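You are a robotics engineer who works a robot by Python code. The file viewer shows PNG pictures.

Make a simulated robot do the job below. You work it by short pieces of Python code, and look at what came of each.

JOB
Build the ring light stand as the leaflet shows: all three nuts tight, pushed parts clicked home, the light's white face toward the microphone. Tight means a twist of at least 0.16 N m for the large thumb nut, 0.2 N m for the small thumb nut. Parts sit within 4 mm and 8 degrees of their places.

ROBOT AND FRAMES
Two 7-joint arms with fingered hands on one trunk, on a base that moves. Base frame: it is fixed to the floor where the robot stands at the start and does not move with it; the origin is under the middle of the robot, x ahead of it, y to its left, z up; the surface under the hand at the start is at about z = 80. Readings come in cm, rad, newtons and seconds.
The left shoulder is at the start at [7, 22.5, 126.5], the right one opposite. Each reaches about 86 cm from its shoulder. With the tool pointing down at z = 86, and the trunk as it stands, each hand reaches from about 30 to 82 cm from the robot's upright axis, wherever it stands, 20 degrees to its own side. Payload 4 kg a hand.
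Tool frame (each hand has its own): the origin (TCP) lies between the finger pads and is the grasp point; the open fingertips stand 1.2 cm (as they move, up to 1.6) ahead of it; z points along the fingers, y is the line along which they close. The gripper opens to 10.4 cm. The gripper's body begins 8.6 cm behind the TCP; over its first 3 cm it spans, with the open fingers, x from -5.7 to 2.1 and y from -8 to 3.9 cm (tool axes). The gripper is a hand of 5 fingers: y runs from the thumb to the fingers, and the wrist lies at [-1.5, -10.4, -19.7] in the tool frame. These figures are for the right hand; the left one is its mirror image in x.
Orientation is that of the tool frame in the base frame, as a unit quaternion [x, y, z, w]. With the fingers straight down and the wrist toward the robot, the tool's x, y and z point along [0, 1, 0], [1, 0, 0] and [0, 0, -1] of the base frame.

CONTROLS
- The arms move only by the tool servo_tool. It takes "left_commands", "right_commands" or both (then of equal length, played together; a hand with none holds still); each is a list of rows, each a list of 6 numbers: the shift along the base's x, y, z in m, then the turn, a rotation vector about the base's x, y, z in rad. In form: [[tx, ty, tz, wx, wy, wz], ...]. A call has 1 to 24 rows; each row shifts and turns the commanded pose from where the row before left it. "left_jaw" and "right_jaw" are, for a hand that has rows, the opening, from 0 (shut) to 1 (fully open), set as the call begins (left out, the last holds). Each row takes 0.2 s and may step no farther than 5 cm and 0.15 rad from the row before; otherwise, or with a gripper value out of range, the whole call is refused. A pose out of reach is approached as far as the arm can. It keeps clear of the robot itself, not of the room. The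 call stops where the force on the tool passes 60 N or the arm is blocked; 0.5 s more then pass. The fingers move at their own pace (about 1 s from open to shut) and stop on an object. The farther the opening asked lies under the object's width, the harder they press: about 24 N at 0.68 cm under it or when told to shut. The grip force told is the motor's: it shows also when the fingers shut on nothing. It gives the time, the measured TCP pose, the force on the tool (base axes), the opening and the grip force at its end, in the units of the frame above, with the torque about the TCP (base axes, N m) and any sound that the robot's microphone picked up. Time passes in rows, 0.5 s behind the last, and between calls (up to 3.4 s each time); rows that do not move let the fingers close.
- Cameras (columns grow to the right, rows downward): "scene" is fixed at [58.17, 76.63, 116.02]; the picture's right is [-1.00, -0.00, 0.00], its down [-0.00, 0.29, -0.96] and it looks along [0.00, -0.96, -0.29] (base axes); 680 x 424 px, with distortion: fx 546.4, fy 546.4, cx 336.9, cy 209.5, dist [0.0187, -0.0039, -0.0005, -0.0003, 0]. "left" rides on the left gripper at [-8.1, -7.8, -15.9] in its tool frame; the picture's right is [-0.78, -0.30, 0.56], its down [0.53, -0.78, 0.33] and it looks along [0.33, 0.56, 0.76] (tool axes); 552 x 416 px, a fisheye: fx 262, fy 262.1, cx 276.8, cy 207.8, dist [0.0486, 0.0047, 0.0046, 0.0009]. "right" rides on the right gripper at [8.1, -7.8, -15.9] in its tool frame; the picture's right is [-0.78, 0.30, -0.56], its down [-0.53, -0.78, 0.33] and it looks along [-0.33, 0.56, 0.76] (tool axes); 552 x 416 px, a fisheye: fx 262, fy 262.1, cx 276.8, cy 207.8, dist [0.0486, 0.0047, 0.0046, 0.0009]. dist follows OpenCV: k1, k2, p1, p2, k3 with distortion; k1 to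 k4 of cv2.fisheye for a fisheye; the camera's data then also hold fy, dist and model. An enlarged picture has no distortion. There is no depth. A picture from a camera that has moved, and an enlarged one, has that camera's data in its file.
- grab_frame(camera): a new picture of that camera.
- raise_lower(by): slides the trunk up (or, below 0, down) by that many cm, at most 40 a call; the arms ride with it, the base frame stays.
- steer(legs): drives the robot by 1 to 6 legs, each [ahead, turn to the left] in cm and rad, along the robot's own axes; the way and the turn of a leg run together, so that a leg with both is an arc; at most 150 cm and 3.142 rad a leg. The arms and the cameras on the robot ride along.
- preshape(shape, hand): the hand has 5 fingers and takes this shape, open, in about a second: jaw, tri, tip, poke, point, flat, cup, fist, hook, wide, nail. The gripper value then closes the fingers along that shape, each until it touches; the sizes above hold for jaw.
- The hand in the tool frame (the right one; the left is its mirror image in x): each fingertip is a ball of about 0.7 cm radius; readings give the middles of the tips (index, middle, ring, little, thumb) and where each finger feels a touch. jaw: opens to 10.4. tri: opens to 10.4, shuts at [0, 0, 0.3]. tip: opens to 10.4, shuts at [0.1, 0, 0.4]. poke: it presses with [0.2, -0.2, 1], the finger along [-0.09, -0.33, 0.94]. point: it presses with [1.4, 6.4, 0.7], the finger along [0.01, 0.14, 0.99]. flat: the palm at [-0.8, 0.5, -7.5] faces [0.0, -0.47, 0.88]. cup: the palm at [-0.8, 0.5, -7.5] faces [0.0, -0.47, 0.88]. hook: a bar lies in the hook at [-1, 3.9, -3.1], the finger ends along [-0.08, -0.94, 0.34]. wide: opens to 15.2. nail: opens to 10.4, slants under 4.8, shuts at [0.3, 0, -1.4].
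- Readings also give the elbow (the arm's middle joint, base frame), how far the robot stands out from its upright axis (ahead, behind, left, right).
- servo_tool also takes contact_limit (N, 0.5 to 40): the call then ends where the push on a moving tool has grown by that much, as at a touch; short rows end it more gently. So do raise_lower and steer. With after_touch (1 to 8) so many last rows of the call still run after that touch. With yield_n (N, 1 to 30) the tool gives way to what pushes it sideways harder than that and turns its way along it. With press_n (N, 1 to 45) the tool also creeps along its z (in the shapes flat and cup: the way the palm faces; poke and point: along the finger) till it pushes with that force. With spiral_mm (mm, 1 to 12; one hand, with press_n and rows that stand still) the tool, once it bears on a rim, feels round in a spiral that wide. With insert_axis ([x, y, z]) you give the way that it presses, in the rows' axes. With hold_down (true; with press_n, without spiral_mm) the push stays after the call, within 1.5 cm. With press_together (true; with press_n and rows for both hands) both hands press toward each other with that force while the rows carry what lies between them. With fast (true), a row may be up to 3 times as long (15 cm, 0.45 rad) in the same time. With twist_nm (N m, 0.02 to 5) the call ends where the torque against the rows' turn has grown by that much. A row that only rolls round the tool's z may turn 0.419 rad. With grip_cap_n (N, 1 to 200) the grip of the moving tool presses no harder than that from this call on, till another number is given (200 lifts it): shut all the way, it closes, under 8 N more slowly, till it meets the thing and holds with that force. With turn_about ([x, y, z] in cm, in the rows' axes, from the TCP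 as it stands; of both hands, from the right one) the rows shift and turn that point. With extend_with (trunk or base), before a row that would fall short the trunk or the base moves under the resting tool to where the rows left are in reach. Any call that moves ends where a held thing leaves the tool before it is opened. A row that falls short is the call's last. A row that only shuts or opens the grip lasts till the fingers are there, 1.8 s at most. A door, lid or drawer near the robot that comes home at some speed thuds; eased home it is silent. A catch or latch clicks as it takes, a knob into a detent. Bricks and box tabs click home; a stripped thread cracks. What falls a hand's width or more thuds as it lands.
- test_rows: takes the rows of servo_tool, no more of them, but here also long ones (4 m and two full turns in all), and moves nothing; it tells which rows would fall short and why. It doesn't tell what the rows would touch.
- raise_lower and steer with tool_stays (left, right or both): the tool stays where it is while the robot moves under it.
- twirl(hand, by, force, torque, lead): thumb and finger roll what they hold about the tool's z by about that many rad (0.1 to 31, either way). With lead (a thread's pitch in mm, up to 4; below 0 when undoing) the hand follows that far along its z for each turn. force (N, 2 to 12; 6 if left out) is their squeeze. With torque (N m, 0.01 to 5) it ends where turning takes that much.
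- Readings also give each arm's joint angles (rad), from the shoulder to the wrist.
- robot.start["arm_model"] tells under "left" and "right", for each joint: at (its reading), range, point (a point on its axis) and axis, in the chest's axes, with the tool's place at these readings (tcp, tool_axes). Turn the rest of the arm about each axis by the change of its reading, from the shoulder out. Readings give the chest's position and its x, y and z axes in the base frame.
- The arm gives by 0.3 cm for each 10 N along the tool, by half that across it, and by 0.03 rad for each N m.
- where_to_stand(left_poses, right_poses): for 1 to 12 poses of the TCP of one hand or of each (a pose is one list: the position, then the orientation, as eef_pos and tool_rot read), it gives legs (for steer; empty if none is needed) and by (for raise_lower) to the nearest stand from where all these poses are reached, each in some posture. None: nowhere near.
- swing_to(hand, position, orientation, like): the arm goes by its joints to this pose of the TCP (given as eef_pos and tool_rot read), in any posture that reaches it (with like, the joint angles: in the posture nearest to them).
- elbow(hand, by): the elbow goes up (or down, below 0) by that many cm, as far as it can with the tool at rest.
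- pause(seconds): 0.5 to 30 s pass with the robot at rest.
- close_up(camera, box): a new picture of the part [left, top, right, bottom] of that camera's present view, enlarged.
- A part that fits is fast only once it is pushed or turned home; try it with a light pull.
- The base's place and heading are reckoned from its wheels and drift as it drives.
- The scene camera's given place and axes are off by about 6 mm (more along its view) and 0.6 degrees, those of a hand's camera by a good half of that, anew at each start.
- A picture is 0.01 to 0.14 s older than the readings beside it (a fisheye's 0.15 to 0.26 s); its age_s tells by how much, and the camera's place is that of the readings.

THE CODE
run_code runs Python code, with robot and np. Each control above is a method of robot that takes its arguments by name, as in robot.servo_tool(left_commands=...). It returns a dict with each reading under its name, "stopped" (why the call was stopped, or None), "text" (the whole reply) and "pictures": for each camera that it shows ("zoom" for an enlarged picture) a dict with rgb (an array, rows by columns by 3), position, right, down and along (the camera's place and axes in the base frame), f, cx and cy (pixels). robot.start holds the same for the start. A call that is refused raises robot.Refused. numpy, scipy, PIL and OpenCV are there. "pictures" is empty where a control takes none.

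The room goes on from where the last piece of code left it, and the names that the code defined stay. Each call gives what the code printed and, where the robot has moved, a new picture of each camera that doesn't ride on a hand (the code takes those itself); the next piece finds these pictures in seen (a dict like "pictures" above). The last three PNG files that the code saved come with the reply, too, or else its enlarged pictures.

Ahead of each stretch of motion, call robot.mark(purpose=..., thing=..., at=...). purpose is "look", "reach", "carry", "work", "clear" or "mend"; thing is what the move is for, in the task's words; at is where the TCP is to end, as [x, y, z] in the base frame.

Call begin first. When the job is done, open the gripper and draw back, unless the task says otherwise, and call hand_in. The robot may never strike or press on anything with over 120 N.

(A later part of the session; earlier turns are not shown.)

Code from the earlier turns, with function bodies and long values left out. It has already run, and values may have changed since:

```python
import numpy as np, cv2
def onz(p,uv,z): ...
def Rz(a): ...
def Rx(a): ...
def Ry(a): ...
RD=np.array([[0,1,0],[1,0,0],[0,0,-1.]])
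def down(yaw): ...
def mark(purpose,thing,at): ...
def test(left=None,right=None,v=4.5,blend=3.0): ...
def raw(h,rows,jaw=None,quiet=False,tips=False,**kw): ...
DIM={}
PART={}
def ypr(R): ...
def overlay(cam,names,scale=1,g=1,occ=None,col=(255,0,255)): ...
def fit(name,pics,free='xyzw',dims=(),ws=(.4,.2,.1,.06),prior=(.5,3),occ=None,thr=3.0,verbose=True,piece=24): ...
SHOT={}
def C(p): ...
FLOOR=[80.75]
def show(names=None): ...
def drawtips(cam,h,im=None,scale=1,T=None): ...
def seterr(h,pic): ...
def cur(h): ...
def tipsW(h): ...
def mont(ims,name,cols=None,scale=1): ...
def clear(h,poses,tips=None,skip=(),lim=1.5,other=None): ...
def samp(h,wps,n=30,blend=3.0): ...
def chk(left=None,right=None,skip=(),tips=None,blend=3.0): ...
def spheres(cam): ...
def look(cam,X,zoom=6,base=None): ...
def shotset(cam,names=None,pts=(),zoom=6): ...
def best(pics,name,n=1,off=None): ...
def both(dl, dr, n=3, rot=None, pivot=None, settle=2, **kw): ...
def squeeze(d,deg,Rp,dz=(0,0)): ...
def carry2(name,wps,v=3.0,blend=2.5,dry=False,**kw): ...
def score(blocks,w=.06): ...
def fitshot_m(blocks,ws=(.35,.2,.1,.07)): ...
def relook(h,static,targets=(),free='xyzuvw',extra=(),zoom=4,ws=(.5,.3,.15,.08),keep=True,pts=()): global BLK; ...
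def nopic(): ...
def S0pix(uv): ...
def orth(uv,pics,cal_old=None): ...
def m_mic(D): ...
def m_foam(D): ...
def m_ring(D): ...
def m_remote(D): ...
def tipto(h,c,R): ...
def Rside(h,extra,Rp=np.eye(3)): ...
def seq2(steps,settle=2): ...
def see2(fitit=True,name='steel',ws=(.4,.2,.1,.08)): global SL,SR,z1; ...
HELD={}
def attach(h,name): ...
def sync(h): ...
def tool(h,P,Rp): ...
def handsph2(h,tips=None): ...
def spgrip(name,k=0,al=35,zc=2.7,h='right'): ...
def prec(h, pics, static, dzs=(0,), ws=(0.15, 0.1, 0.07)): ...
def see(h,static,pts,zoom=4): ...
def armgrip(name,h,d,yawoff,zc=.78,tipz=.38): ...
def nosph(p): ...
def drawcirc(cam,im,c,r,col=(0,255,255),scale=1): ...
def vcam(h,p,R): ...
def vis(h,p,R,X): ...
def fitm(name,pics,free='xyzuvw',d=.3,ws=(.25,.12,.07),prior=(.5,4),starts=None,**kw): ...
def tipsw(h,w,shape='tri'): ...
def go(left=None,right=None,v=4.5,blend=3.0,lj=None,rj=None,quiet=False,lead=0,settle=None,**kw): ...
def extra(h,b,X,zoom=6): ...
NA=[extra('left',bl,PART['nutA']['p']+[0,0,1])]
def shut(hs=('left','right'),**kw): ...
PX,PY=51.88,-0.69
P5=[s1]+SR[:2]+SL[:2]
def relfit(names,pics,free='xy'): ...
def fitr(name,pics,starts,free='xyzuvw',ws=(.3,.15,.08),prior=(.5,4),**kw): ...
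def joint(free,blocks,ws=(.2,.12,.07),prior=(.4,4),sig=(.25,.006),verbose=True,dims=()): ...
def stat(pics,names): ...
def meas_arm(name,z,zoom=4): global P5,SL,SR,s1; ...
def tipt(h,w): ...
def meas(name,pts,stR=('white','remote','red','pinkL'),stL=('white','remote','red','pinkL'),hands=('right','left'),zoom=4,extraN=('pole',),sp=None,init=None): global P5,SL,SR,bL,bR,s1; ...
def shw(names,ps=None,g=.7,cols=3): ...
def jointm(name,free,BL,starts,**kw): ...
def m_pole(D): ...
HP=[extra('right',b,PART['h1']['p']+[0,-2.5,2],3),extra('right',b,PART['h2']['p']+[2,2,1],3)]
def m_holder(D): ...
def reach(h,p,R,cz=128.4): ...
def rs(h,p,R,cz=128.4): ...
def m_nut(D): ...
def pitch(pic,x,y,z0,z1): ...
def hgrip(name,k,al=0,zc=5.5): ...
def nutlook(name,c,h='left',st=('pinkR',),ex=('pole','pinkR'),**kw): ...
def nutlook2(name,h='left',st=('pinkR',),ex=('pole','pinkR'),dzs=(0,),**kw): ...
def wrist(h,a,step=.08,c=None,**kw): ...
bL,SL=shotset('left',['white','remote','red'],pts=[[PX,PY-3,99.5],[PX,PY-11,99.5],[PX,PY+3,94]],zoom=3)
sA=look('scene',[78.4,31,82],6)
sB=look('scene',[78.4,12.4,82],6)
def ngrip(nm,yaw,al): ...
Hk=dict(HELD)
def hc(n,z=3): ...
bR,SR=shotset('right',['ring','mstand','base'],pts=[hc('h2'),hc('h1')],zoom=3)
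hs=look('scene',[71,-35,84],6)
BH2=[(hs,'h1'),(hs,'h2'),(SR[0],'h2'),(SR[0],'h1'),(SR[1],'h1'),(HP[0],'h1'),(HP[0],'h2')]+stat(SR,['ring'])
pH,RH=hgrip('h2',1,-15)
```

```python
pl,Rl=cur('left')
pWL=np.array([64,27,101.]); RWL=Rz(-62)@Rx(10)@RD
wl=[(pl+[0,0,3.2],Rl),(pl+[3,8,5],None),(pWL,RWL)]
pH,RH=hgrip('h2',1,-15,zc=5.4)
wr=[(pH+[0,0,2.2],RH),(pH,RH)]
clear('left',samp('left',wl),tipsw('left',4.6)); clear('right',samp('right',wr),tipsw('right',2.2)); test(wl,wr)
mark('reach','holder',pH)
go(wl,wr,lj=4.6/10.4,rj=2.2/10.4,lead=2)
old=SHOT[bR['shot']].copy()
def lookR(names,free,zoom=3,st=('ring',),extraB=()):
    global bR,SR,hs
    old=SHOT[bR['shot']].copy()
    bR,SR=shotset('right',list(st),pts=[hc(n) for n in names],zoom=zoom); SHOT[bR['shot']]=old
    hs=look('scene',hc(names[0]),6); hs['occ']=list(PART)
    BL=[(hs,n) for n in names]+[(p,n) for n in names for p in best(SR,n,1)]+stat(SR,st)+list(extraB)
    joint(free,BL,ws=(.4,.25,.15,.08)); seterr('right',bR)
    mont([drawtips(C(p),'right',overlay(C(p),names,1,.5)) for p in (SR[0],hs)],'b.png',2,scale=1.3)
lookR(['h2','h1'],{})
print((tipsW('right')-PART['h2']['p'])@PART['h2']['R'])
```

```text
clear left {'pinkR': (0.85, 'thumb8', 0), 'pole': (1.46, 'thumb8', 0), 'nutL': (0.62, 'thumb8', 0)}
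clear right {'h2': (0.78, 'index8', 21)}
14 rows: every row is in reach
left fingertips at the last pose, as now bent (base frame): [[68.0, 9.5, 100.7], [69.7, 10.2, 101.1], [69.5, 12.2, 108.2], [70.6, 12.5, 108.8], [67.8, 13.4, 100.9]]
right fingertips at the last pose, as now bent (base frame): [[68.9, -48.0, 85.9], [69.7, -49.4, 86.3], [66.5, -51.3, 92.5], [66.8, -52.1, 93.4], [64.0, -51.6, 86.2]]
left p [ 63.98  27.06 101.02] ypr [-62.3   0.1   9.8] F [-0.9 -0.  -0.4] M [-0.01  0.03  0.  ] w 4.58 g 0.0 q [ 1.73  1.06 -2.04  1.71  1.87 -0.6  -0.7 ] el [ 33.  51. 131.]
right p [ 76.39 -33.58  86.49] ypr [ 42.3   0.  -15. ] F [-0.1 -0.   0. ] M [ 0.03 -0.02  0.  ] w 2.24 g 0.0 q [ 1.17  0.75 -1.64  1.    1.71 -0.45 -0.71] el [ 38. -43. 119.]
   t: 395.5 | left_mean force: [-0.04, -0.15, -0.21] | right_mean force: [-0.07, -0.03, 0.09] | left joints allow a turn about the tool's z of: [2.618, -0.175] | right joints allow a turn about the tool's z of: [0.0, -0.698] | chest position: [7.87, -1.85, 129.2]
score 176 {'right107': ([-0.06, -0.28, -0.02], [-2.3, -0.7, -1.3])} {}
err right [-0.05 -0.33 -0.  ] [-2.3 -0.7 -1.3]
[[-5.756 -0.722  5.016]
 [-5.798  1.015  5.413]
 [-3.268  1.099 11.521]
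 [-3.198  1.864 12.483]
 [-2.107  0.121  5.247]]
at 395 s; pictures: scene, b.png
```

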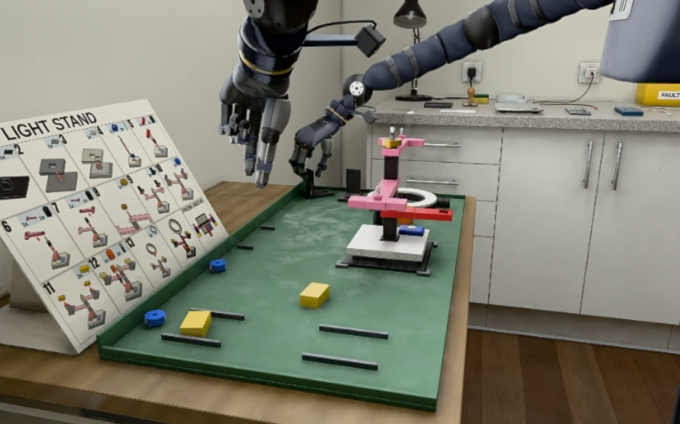

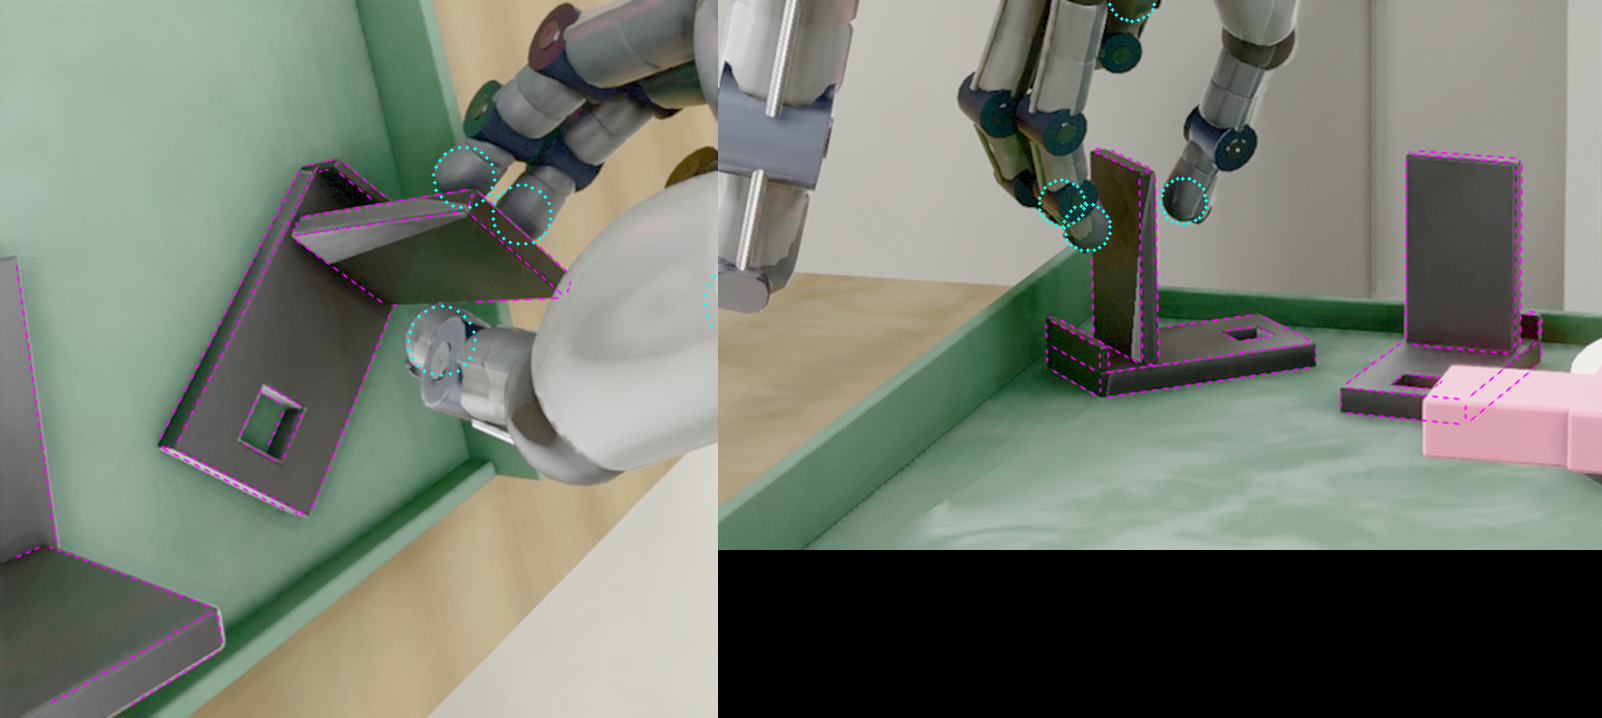

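```python
d=PART['h2']['R']@[-.24,-.1,0]
raw('right',[d/2,d/2],quiet=True)
shut(['right'],grip_cap_n=16)
lookR(['h2','h1'],{'h2':'xyzuvw'})
attach('right','h2')
def studp(n): return PART[n]['p']+PART[n]['R']@[DIM['pink']['sx'],0,1.18]
def studR(n): return PART[n]['R']@Rz(90 if n=='pinkR' else -90)
print(studp('pinkR'),ypr(studR('pinkR')))
pT,RT=tool('right',studp('pinkR')+[0,0,2.9],studR('pinkR')); print(pT,ypr(RT@RD.T))
pr,Rr=cur('right')
wr=[(pr+[0,0,3],Rr),(pr+[-4,2,11],Rz(8)@Rr),(np.array([57,-22,110.5]),Rz(-50)@RT),(pT+[0,-.5,1.0],Rz(-6)@RT),(pT,RT)]
chk(None,wr); test(None,wr)
```

```text
right p [ 76.53 -33.37  86.44] ypr [ 42.2  -0.  -15. ] F [ 0.2  0.6 -0.3] M [ 0.03 -0.03 -0.01] w 0.16 g 15.9 q [ 1.17  0.75 -1.64  0.99  1.7  -0.45 -0.7 ] el [ 39. -43. 119.]
  tips [[0.84, 0.67, 0.42], [-0.91, 0.67, 0.39], [-2.51, -0.67, -5.66], [-3.6, -0.83, -6.32], [0.02, -0.88, 0.32]]
   t: 397.4 | left_mean force: [-0.2, 0.1, 0.05] | right_mean force: [0.01, 0.17, -0.12] | right_touch: [[0.79, 0.16, 0.47], [-0.93, 0.19, 0.41], -, -, [0.01, -0.37, 0.33]] | right joints allow a turn about the tool's z of: [0.0, -0.698] | chest position: [7.87, -1.87, 129.2]
h2 [ 73.319 -36.45   80.829] [-137.99    0.01    0.07]
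score 169 {'right108': ([-0.06, -0.28, 0.06], [-4.4, -0.4, -1.6])} {}
err right [-0.06 -0.36  0.08] [-4.4 -0.4 -1.6]
[ 52.056 -13.179  99.291] [0.461 0.182 2.723]
[ 47.66  -13.597 107.88 ] [-179.321   -0.115  -17.733]
clear right {'pinkR': (0.81, 'held', 29), 'floor': (-0.0, 'held', 0), 'backwall': (1.0, 'held', 0)}
23 rows: every row is in reach
right fingertips at the last pose, as now bent (base frame): [[42.5, -24.5, 107.2], [42.9, -22.8, 107.8], [44.2, -23.5, 114.0], [44.5, -22.6, 115.0], [44.2, -24.1, 107.6]]
at 397 s; pictures: scene, b.png
```

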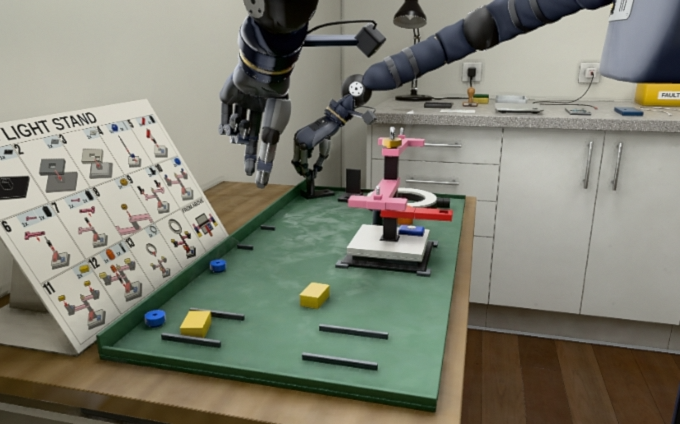

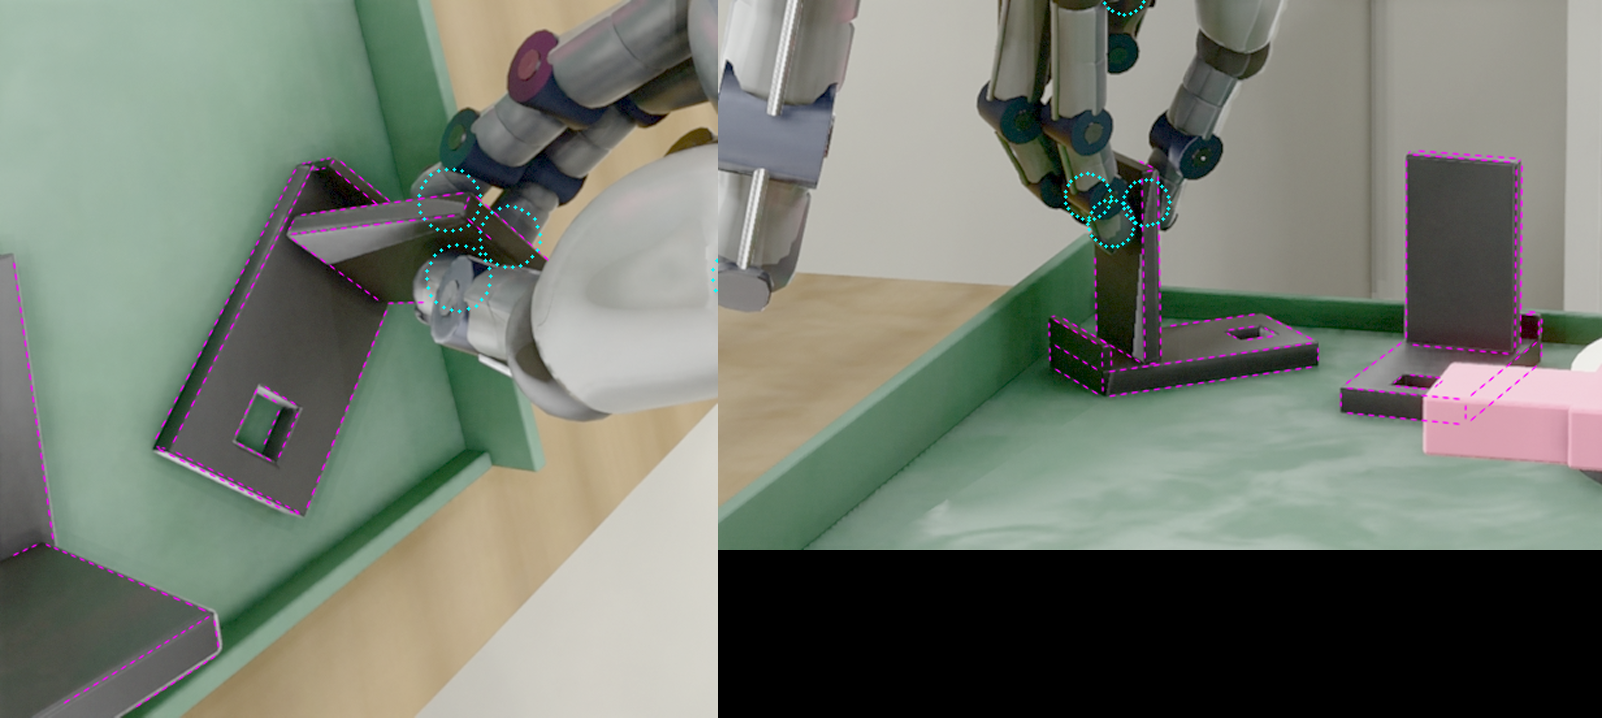

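```python
pT=pT+[0,0,.3]
wr=[(pr+[0,0,3],Rr),(pr+[-4,2,11],Rz(8)@Rr),(np.array([57,-22,110.8]),Rz(-50)@RT),(pT+[0,-.5,1.0],Rz(-6)@RT),(pT,RT)]
mark('carry','holder',pT-[0,0,3.2])
go(None,wr,v=4.3)
sync('right'); show(['h2'])
def hmeas(n,arm,h='right',init=None,st=('white','red','remote'),starts=None,free2='',zoom=3.5):
    global bR,SR,bL,SL,P5
    S=studp(arm); q=PART[n]['p'].copy(); Rq=PART[n]['R'].copy()
    b,T=shotset(h,list(st),pts=[S+[0,0,1.5],q+Rq@[-4,0,2]],zoom=zoom); SHOT[b['shot']]=np.array([0,-.15,-.05,0,0,0.]) if init is None else init.copy()
    s1=look('scene',(S+q)/2+[-1.5,0,2],6)
    P5=[s1]+T[:2]
    BL=[(p,k) for p in P5 for k in (n,arm)]+stat(T,st)+[(p,'pole') for p in best(T,'pole',1,off=[0,0,20])]
    jointm(n,'xyzuvw',BL,starts or [(q,Rq),(q+[0,0,-.3],Rq@Ry(4)),(q+[0,0,.3],Rq@Ry(-4))],ws=(.4,.25,.15,.08),prior=(.5,5))
    if free2: joint({n:'xyzuvw',arm:free2},BL,ws=(.15,.08),prior=(.3,3))
    seterr(h,b)
    if h=='right': bR,SR=b,T
    else: bL,SL=b,T
    print('hole-stud in arm frame',((PART[n]['p']-studp(arm))@studR(arm)).round(3),ypr(studR(arm).T@PART[n]['R']).round(1))
    mont([overlay(C(p),[n,arm],1,.6) for p in P5],'b.png',3)
hmeas('h2','pinkR',free2='zuvw')
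```

```text
right p [ 47.63 -13.55 108.2 ] ypr [-179.4   -0.3  -17.2] F [-0.5 -0.3  0.4] M [0.03 0.05 0.  ] w 0.03 g 15.9 q [ 1.45  0.74 -1.45  1.78  2.2  -1.72 -2.14] el [ 41. -43. 126.]
   t: 403.2 | left_mean force: [-0.08, 0.33, 0.18] | right_mean force: [-0.11, -0.03, -0.38] | right_touch: [[0.93, 0.26, 0.4], [-0.89, 0.16, 0.37], -, -, [-0.11, -0.43, 0.29]] | right joints allow a turn about the tool's z of: [2.094, -1.222] | chest position: [7.77, -1.84, 128.65]
h2 [ 52.01 -13.19 102.49] [0.4 0.4 2.2]
313 [ 52.03 -13.07 102.69] [-1.5 -1.   1.7]
313 [ 52.04 -13.08 102.69] [-1.5 -1.1  1.6]
312 [ 52.04 -13.07 102.69] [-1.5 -1.1  1.6]
{'right109': ([-0.2, -0.07, -0.03], [0.2, 0.3, -2.4])}
h2 [ 52.023 -13.051 102.696] [-1.44 -1.13  1.6 ]
pinkR [51.953 -0.593 98.797] [-89.58   2.93   0.18]
score 315 {'right109': ([-0.21, -0.03, -0.0], [-0.7, -0.7, -1.5])} {}
err right [-0.19 -0.02 -0.02] [-0.7 -0.7 -1.5]
hole-stud in arm frame [-0.008  0.302  3.35 ] [-1.8 -1.  -1.3]
at 403 s; pictures: scene, b.png
```

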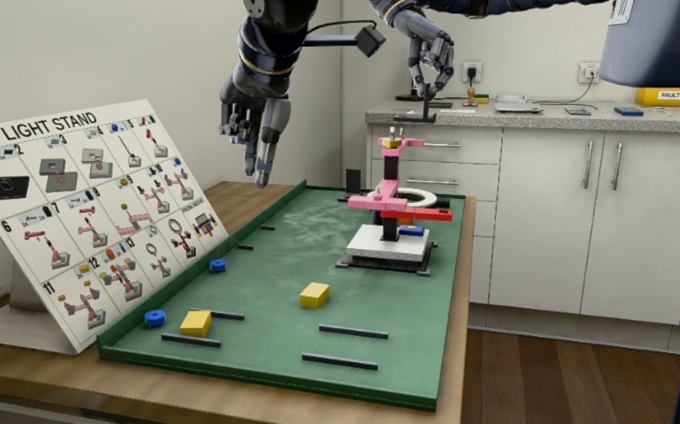

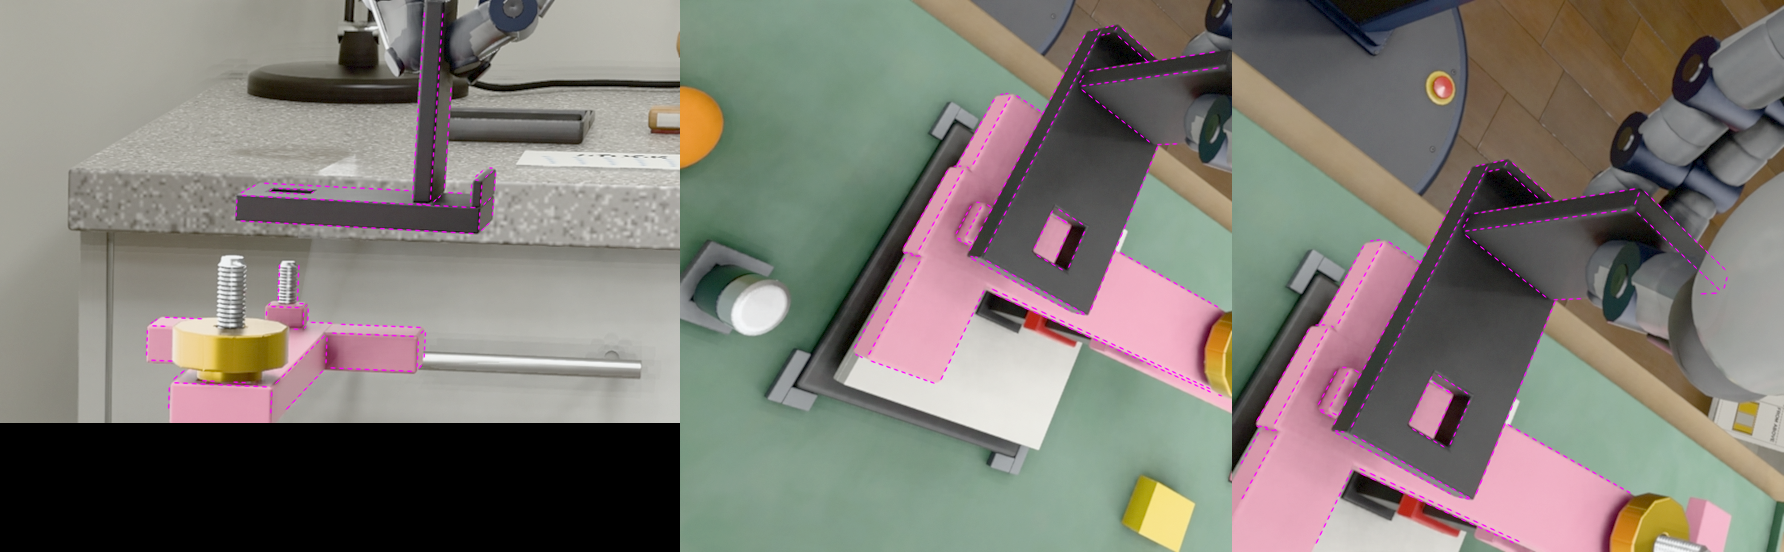

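```python
def hdown(n,arm,z1,z2,h='right',v=.6,lim=3,off=(0,0)):
    attach(h,n); S,Rs=studp(arm),studR(arm)
    w=[tool(h,S+Rs@[off[0],off[1],z],Rs) for z in (z1,z2)]
    go(w if h=='left' else None,w if h=='right' else None,v=v,blend=.1,contact_limit=lim); sync(h)
hdown('h2','pinkR',2.6,1.0)
hmeas('h2','pinkR',init=SHOT[bR['shot']],free2='zuvw')
```

```text
right p [ 47.61 -13.62 105.83] ypr [-177.4   -1.2  -18.7] F [-0.4  0.  -0.6] M [-0.03  0.01 -0.01] w 0.0 g 16.0 q [ 1.4   0.74 -1.46  1.75  2.17 -1.73 -2.22] el [ 40. -43. 124.]
   t: 405.8 | left_mean force: [-0.18, 0.09, -0.31] | right_mean force: [-0.03, 0.03, -0.07] | right_touch: [[0.88, 0.14, 0.33], [-0.59, 0.18, 0.46], -, -, [-0.01, -0.55, 0.35]] | right joints allow a turn about the tool's z of: [2.094, -1.222] | chest position: [7.77, -1.83, 128.65]
316 [ 52.15 -13.2  100.39] [ 2.8 -1.6  1.8]
316 [ 52.16 -13.2  100.39] [ 2.9 -1.5  1.7]
303 [ 52.13 -13.16 100.34] [ 3.  -1.   2.6]
{'right110': ([-0.16, -0.08, -0.01], [-0.2, -1.5, -1.3])}
h2 [ 52.149 -13.212 100.39 ] [ 2.74 -1.62  1.79]
pinkR [51.953 -0.593 98.781] [-89.73   2.93   0.21]
score 320 {'right110': ([-0.23, -0.08, -0.05], [0.3, -2.1, -2.7])} {}
err right [-0.17 -0.06 -0.07] [ 0.3 -2.1 -2.7]
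hole-stud in arm frame [0.145 0.024 1.072] [ 2.5 -1.3 -1.1]
at 406 s; pictures: scene, b.png
```

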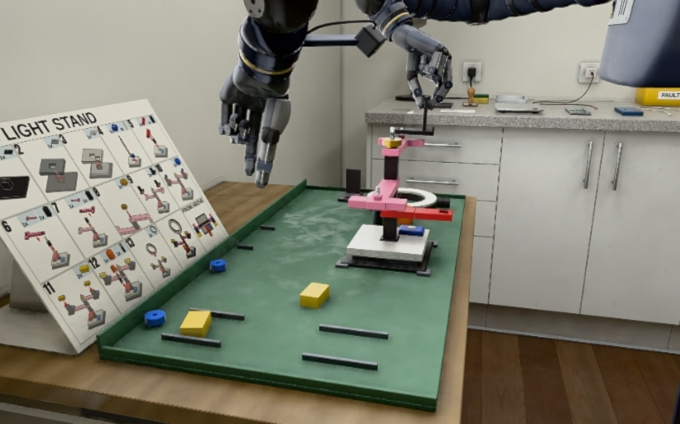

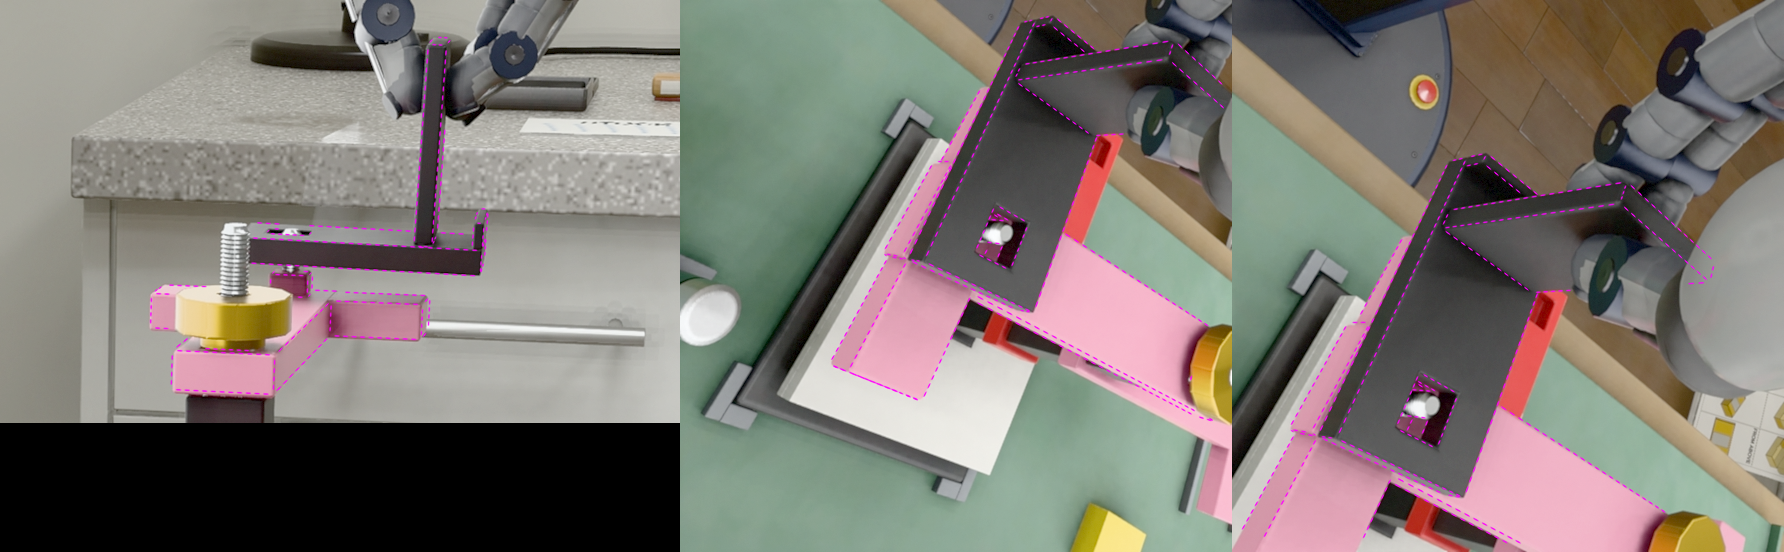

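```python
hdown('h2','pinkR',.85,-.08,v=.35,lim=2.5)
hmeas('h2','pinkR',init=SHOT[bR['shot']],free2='zuvw')
```

```text
right p [ 47.59 -13.64 105.05] ypr [-179.8   -2.4  -20.1] F [ 0.5 -0.3  0.1] M [ 0.01 -0.02  0.01] w 0.17 g 15.8 q [ 1.37  0.76 -1.44  1.74  2.18 -1.7  -2.22] el [ 40. -44. 124.]
   t: 408.3 | right_touch: [[0.82, 0.11, 0.29], [-1.26, 0.05, 0.34], -, -, [-0.05, -0.36, 0.33]] | right joints allow a turn about the tool's z of: [2.094, -1.222] | chest position: [7.78, -1.83, 128.65] | stopped in row 10 (right hand): the force on the tool changed by as much as was asked; the commanded pose now lies on the row's line, as far along as the tool got
292 [ 52.07 -13.15  99.79] [-3.6 -0.6  5.1]
292 [ 52.06 -13.14  99.79] [-3.5 -0.5  5.1]
291 [ 52.06 -13.14  99.78] [-3.5 -0.4  5.1]
{'right111': ([-0.24, 0.19, 0.11], [-4.7, -2.1, -2.0])}
h2 [ 52.09  -13.207  99.77 ] [-3.49 -0.56  5.41]
pinkR [51.953 -0.593 98.706] [-89.55   3.12   0.05]
score 317 {'right111': ([-0.17, 0.04, 0.06], [-0.8, -0.7, -1.6])} {}
err right [-0.14  0.05  0.04] [-0.8 -0.7 -1.6]
hole-stud in arm frame [0.039 0.007 0.57 ] [-3.9 -0.7  2.3]
at 408 s; pictures: scene, b.png
```

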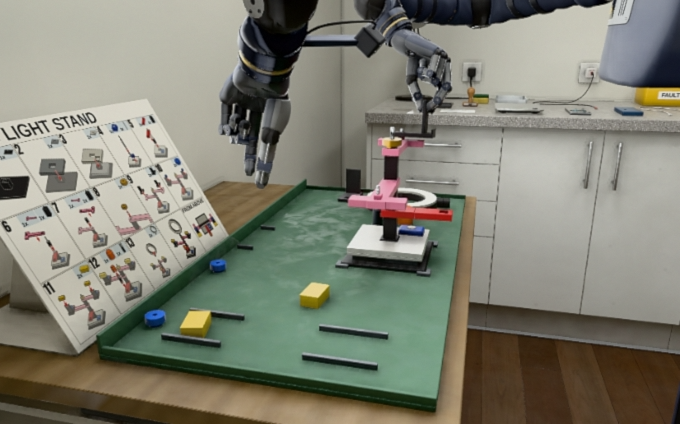

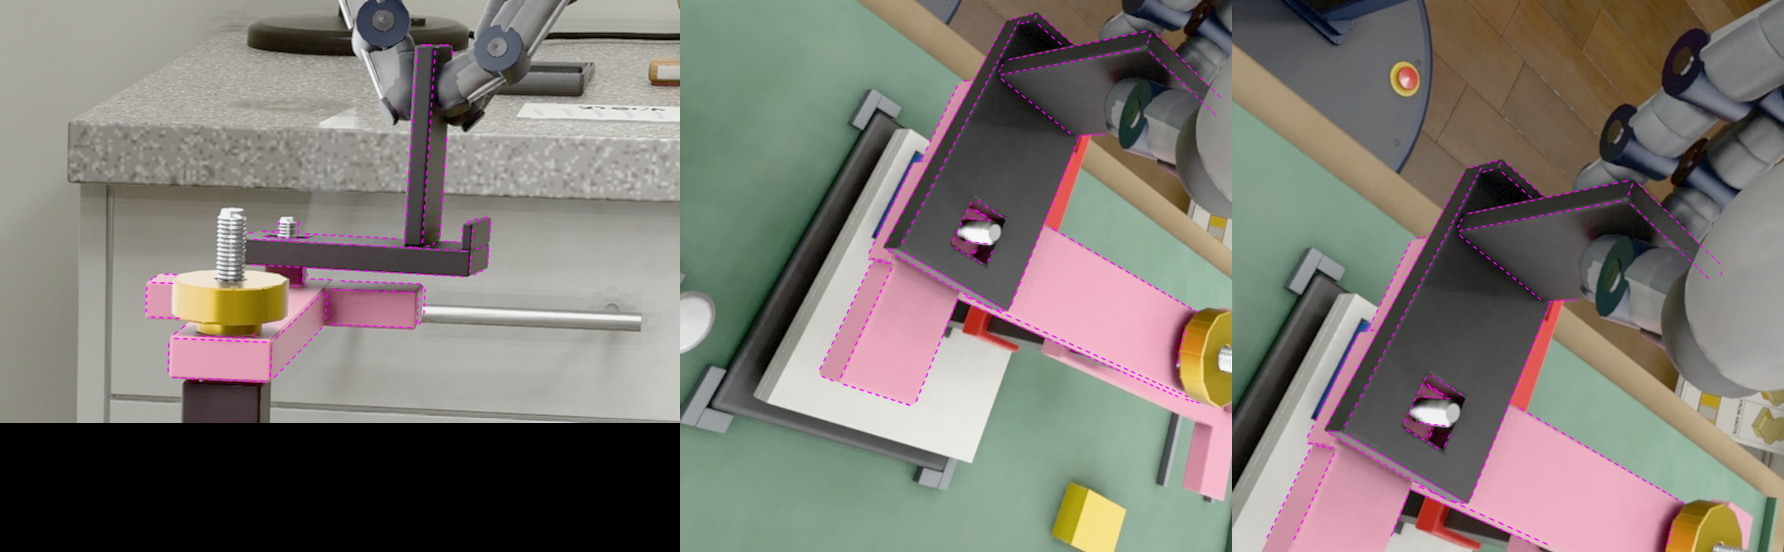

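```python
hdown('h2','pinkR',.68,-.08,v=.3,lim=2.5)
hmeas('h2','pinkR',init=SHOT[bR['shot']],free2='zuvw')
```

```text
right p [ 47.66 -13.72 104.64] ypr [-176.    -3.2  -18. ] F [-0.3  0.1  0.5] M [ 0.03 -0.   -0.01] w 0.21 g 16.1 q [ 1.37  0.72 -1.46  1.71  2.16 -1.76 -2.24] el [ 41. -42. 124.]
   t: 412.1 | left_mean force: [0.1, 0.14, -0.05] | right_mean force: [0.01, -0.72, 0.41] | right_touch: [[0.78, 0.2, 0.31], [-1.02, 0.08, 0.34], -, -, [-0.16, -0.46, 0.35]] | right joints allow a turn about the tool's z of: [2.269, -1.047] | chest position: [7.76, -1.83, 128.65]
328 [ 52.06 -13.16  99.17] [ 1.  -0.   3.1]
328 [ 52.06 -13.16  99.17] [ 1.  -0.1  3. ]
262 [ 51.89 -13.12  98.71] [0.2 5.9 8.1]
{'right112': ([-0.17, -0.02, 0.03], [1.8, 1.4, -2.9])}
h2 [ 52.025 -13.191  99.157] [0.89 0.13 3.1 ]
pinkR [51.953 -0.593 98.712] [-89.77   3.35  -0.19]
score 331 {'right112': ([-0.25, -0.09, -0.02], [3.6, 1.0, -5.8])} {}
err right [-0.19  0.01  0.03] [ 3.6  1.  -5.8]
hole-stud in arm frame [ 0.019 -0.006  0.001] [ 0.7 -0.  -0.3]
at 412 s; pictures: scene, b.png
```

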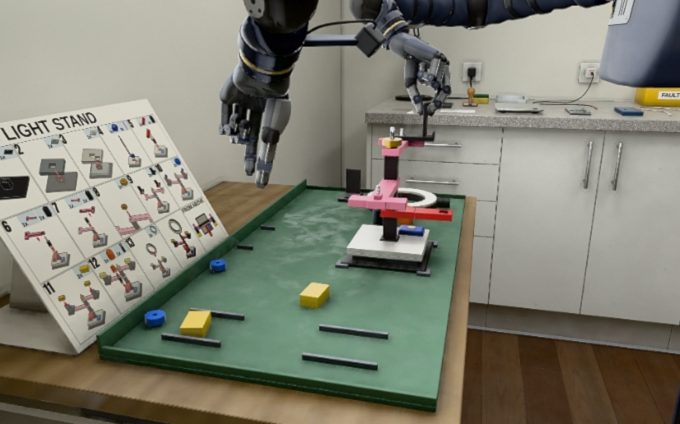

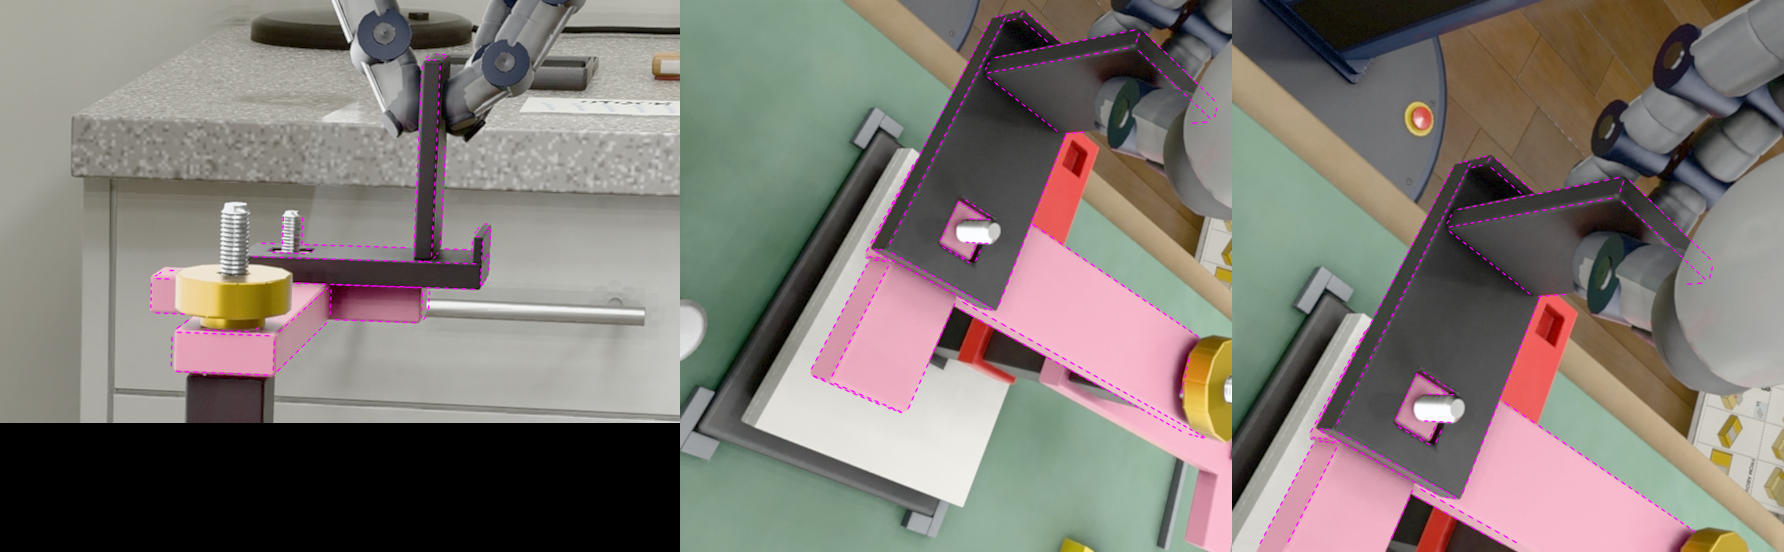

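```python
del HELD['right']; pr,Rr=cur('right')
pH,RH=hgrip('h1',0,0,zc=5.4)
wr=[(pr+[0,-.5,3.2],Rr),(pr+[5,-9,5.0],Rz(-25)@Rr),(pH+[-1,1.5,9],Rz(8)@RH),(pH+[0,0,3.2],RH)]
clear('right',samp('right',wr+[(pH,RH)],50),tipsw('right',2.6)); test(None,wr)
mark('reach','holder',pH)
go(None,wr,rj=2.6/10.4,lead=2)
SHOT[bR['shot']]=np.array([-.05,-.25,0,0,0,0]); lookR(['h1'],{},st=('ring','mstand'))
print((tipsW('right')-PART['h1']['p'])@PART['h1']['R'])
```

```text
clear right {'h1': (0.98, 'middle8', 48), 'h2': (0.78, 'thumb8', 1)}
18 rows: every row is in reach
right fingertips at the last pose, as now bent (base frame): [[55.9, -49.9, 89.4], [57.7, -50.5, 89.5], [58.7, -52.0, 96.3], [59.8, -52.4, 96.9], [56.2, -51.7, 89.5]]
right p [ 66.67 -36.11  89.86] ypr [84.2 -0.1  0.6] F [ 0.1  0.8 -0.3] M [-0.01  0.01  0.02] w 2.71 g 0.0 q [ 1.17  0.79 -1.45  0.78  2.17 -1.28 -1.69] el [ 38. -44. 119.]
   t: 417.5 | left_mean force: [-0.04, -0.01, 0.01] | right_mean force: [-0.17, -0.25, -0.14] | right joints allow a turn about the tool's z of: [0.873, -0.349] | chest position: [8.01, -1.91, 128.73]
score 179 {'right113': ([-0.03, -0.07, -0.14], [-4.2, -1.6, 7.2])} {}
err right [-0.06 -0.08 -0.16] [-4.2 -1.6  7.2]
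[[-2.008  0.615  8.468]
 [-2.068 -1.167  8.564]
 [-4.659 -2.874 14.326]
 [-4.707 -4.011 15.017]
 [-6.083 -0.331  8.454]]
at 418 s; pictures: scene, b.png
```

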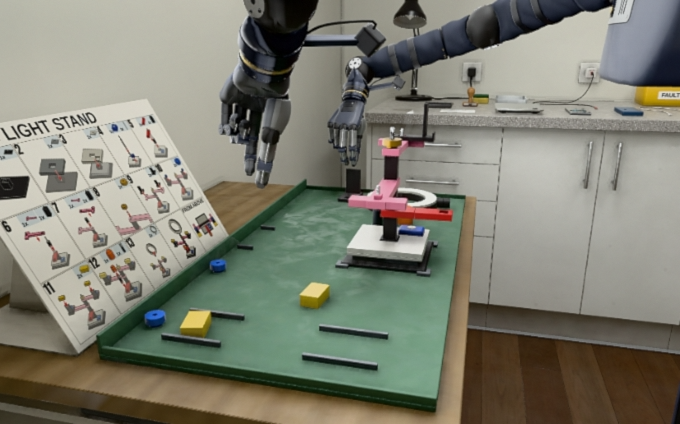

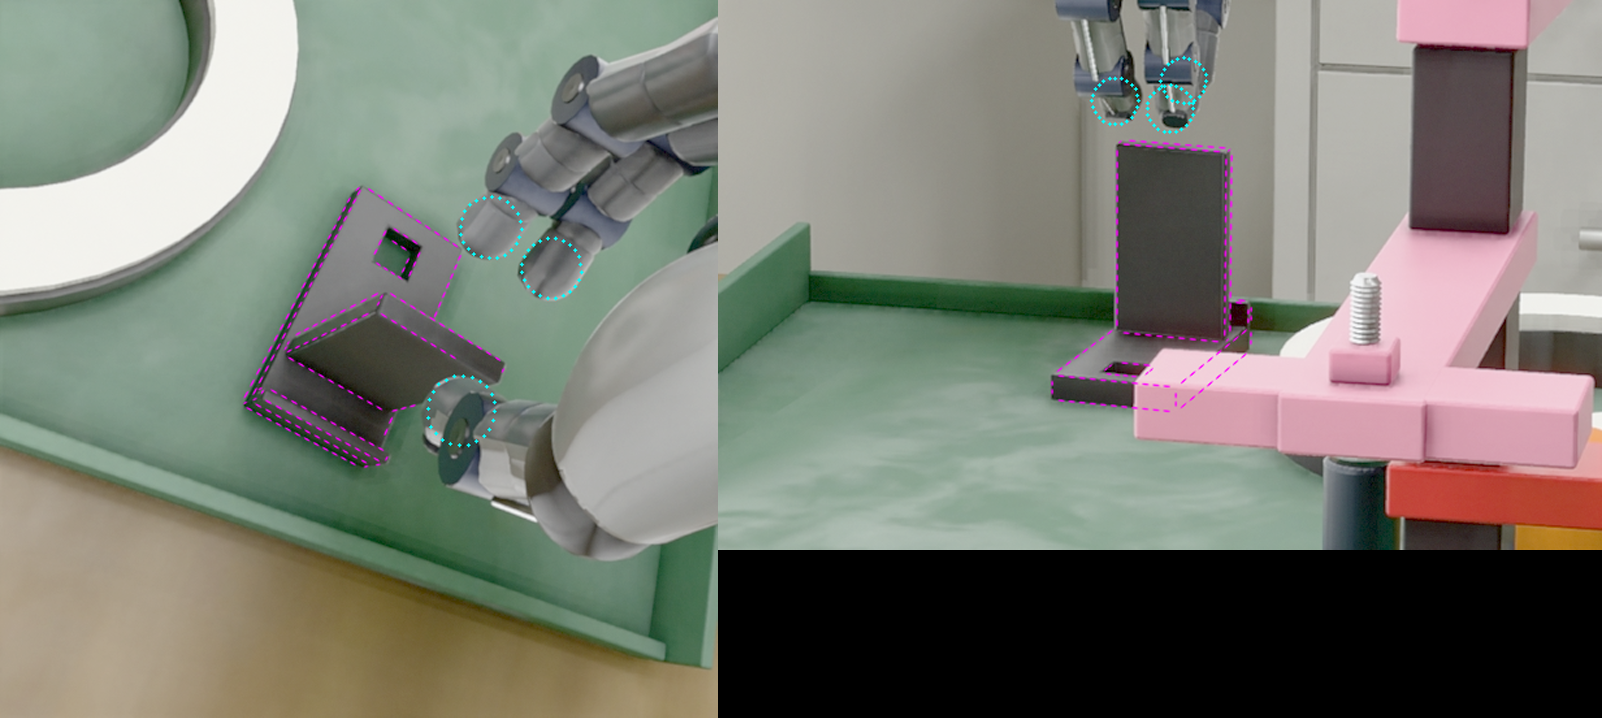

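```python
go(None,[(pH+[0,0,1.8],RH),(pH,RH)],v=1.2,blend=.5,rj=2.0/10.4,settle=1)
lookR(['h1'],{},st=('ring','mstand')); T=(tipsW('right')-PART['h1']['p'])@PART['h1']['R']; print(T)
off=((T[0,0]+T[1,0])/2+T[4,0])/2+.03-DIM['holder']['ux']; print('off',off)
if abs(off)<.2:
    shut(['right']); lookR(['h1'],{'h1':'xyzuvw'},st=('ring','mstand')); attach('right','h1')
```

```text
right p [ 66.34 -36.53  86.59] ypr [83.7  0.  -0.1] F [ 0.7 -0.4 -0.8] M [ 0.    0.   -0.01] w 1.9 g 0.1 q [ 1.12  0.77 -1.48  0.73  2.22 -1.23 -1.75] el [ 38. -44. 118.]
   t: 419.2 | left_mean force: [-0.22, 0.1, -0.09] | right_mean force: [0.25, 0.4, 0.0] | right joints allow a turn about the tool's z of: [0.873, -0.349] | chest position: [7.93, -1.86, 128.74]
score 168 {'right114': ([-0.1, -0.26, -0.12], [-3.6, -0.1, 6.7])} {}
err right [-0.14 -0.25 -0.14] [-3.6 -0.1  6.7]
[[-2.88   1.102  5.407]
 [-2.862 -0.728  5.306]
 [-5.284 -2.343 11.195]
 [-5.392 -3.453 11.975]
 [-6.326  0.235  5.455]]
off -0.35190467502148604
at 419 s; pictures: scene, b.png
```

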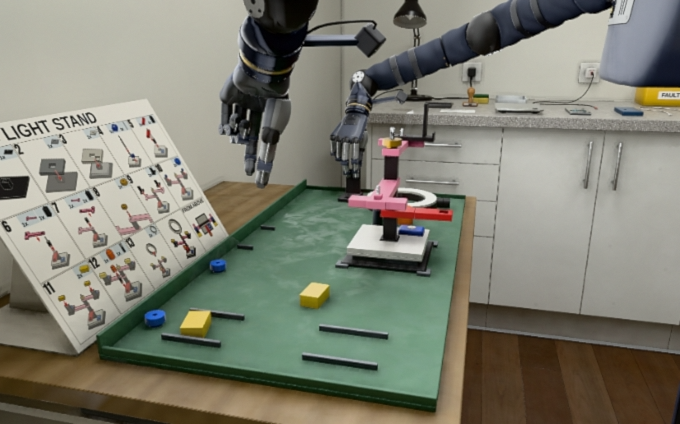

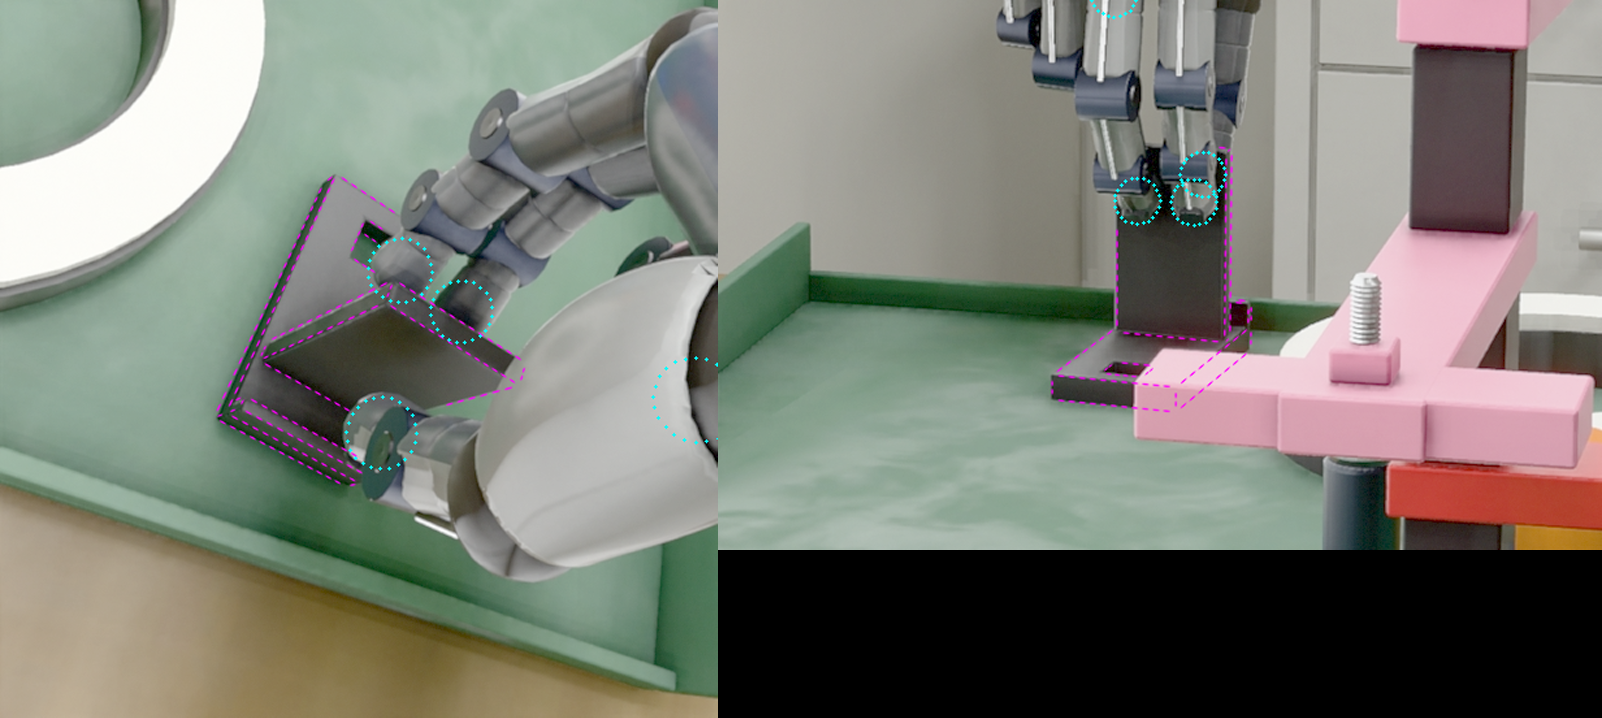

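```python
d=PART['h1']['R']@[.26,-.1,0]
raw('right',[d/2,d/2],quiet=True)
shut(['right']); lookR(['h1'],{'h1':'xyzuvw'},st=('ring','mstand')); attach('right','h1')
s3=look('scene',[PX,PY+12,94.5],6); PART['pinkL']['p']=np.array([51.9,-.69,93.46]); fit('pinkL',[s3],'uvw',ws=(.3,.15,.08))
print(studp('pinkL'),ypr(studR('pinkL')))
pT,RT=tool('right',studp('pinkL')+[0,0,3.2],studR('pinkL')); print(pT,ypr(RT@RD.T))
pr,Rr=cur('right')
wr=[(pr+[0,0,4],Rr),(np.array([65,-22,101]),Rz(-25)@Rr),(np.array([60.5,4,104.5]),Rz(12)@RT),(np.array([54,11,104.8]),RT),(pT+[1,0,.7],RT),(pT,RT)]
chk(None,wr); test(None,wr)
vis('right',pT,RT,[studp('pinkL')+[0,0,z] for z in (0,2,4)]); vis('left',*cur('left'),[studp('pinkL')+[0,0,z] for z in (0,2,4)])
```

```text
right p [ 66.51 -36.47  86.71] ypr [83.6 -0.1  0. ] F [-0.2 -0.1  0.6] M [ 0.    0.   -0.05] w 0.24 g 15.8 q [ 1.13  0.77 -1.47  0.73  2.22 -1.22 -1.75] el [ 38. -44. 118.]
  tips [[0.97, 0.68, 0.38], [-0.87, 0.62, 0.38], [-2.47, -0.65, -5.98], [-3.65, -0.8, -6.57], [0.03, -0.88, 0.14]]
   t: 421.4 | left_mean force: [0.1, 0.02, -0.3] | right_mean force: [-0.1, -0.06, 0.28] | right_touch: [[0.9, 0.21, 0.36], [-0.95, 0.23, 0.47], -, -, [-0.02, -0.4, 0.32]] | right joints allow a turn about the tool's z of: [0.873, -0.349] | chest position: [7.92, -1.86, 128.74]
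h1 [ 67.153 -32.749  80.854] [80.96  1.25  0.34]
score 174 {'right115': ([-0.14, -0.39, -0.16], [-6.5, -1.9, -2.4])} {}
err right [-0.1  -0.51 -0.19] [-6.5 -1.9 -2.4]
pinkL [51.9  -0.69 93.46] ypr [90.05  0.28 -0.36] {} n [87] med [0.71] sd [0.    0.002 0.001]
[51.881 11.86  94.579] [ 0.056 -0.362 -0.28 ]
[ 47.688  11.887 103.471] [ 2.228 -1.57  -0.772]
clear right {'pinkL': (1.13, 'held', 29), 'floor': (-0.02, 'held', 0)}
19 rows: every row is in reach
right fingertips at the last pose, as now bent (base frame): [[50.0, 1.8, 103.2], [49.6, 0.0, 103.2], [47.8, -1.2, 109.5], [47.5, -2.2, 110.2], [48.3, 1.2, 103.3]]
[ 47.7  11.9 103.5] [ 39.2  19.9 119. ] [[239.0, 241.0], [248.0, 236.0], [259.0, 231.0]] [False False False]
[ 64.  27. 101.] [ 50.8  28.9 114.3] [[429.0, 76.0], [422.0, 62.0], [415.0, 46.0]] [False False False]
at 421 s; pictures: scene, b.png
```

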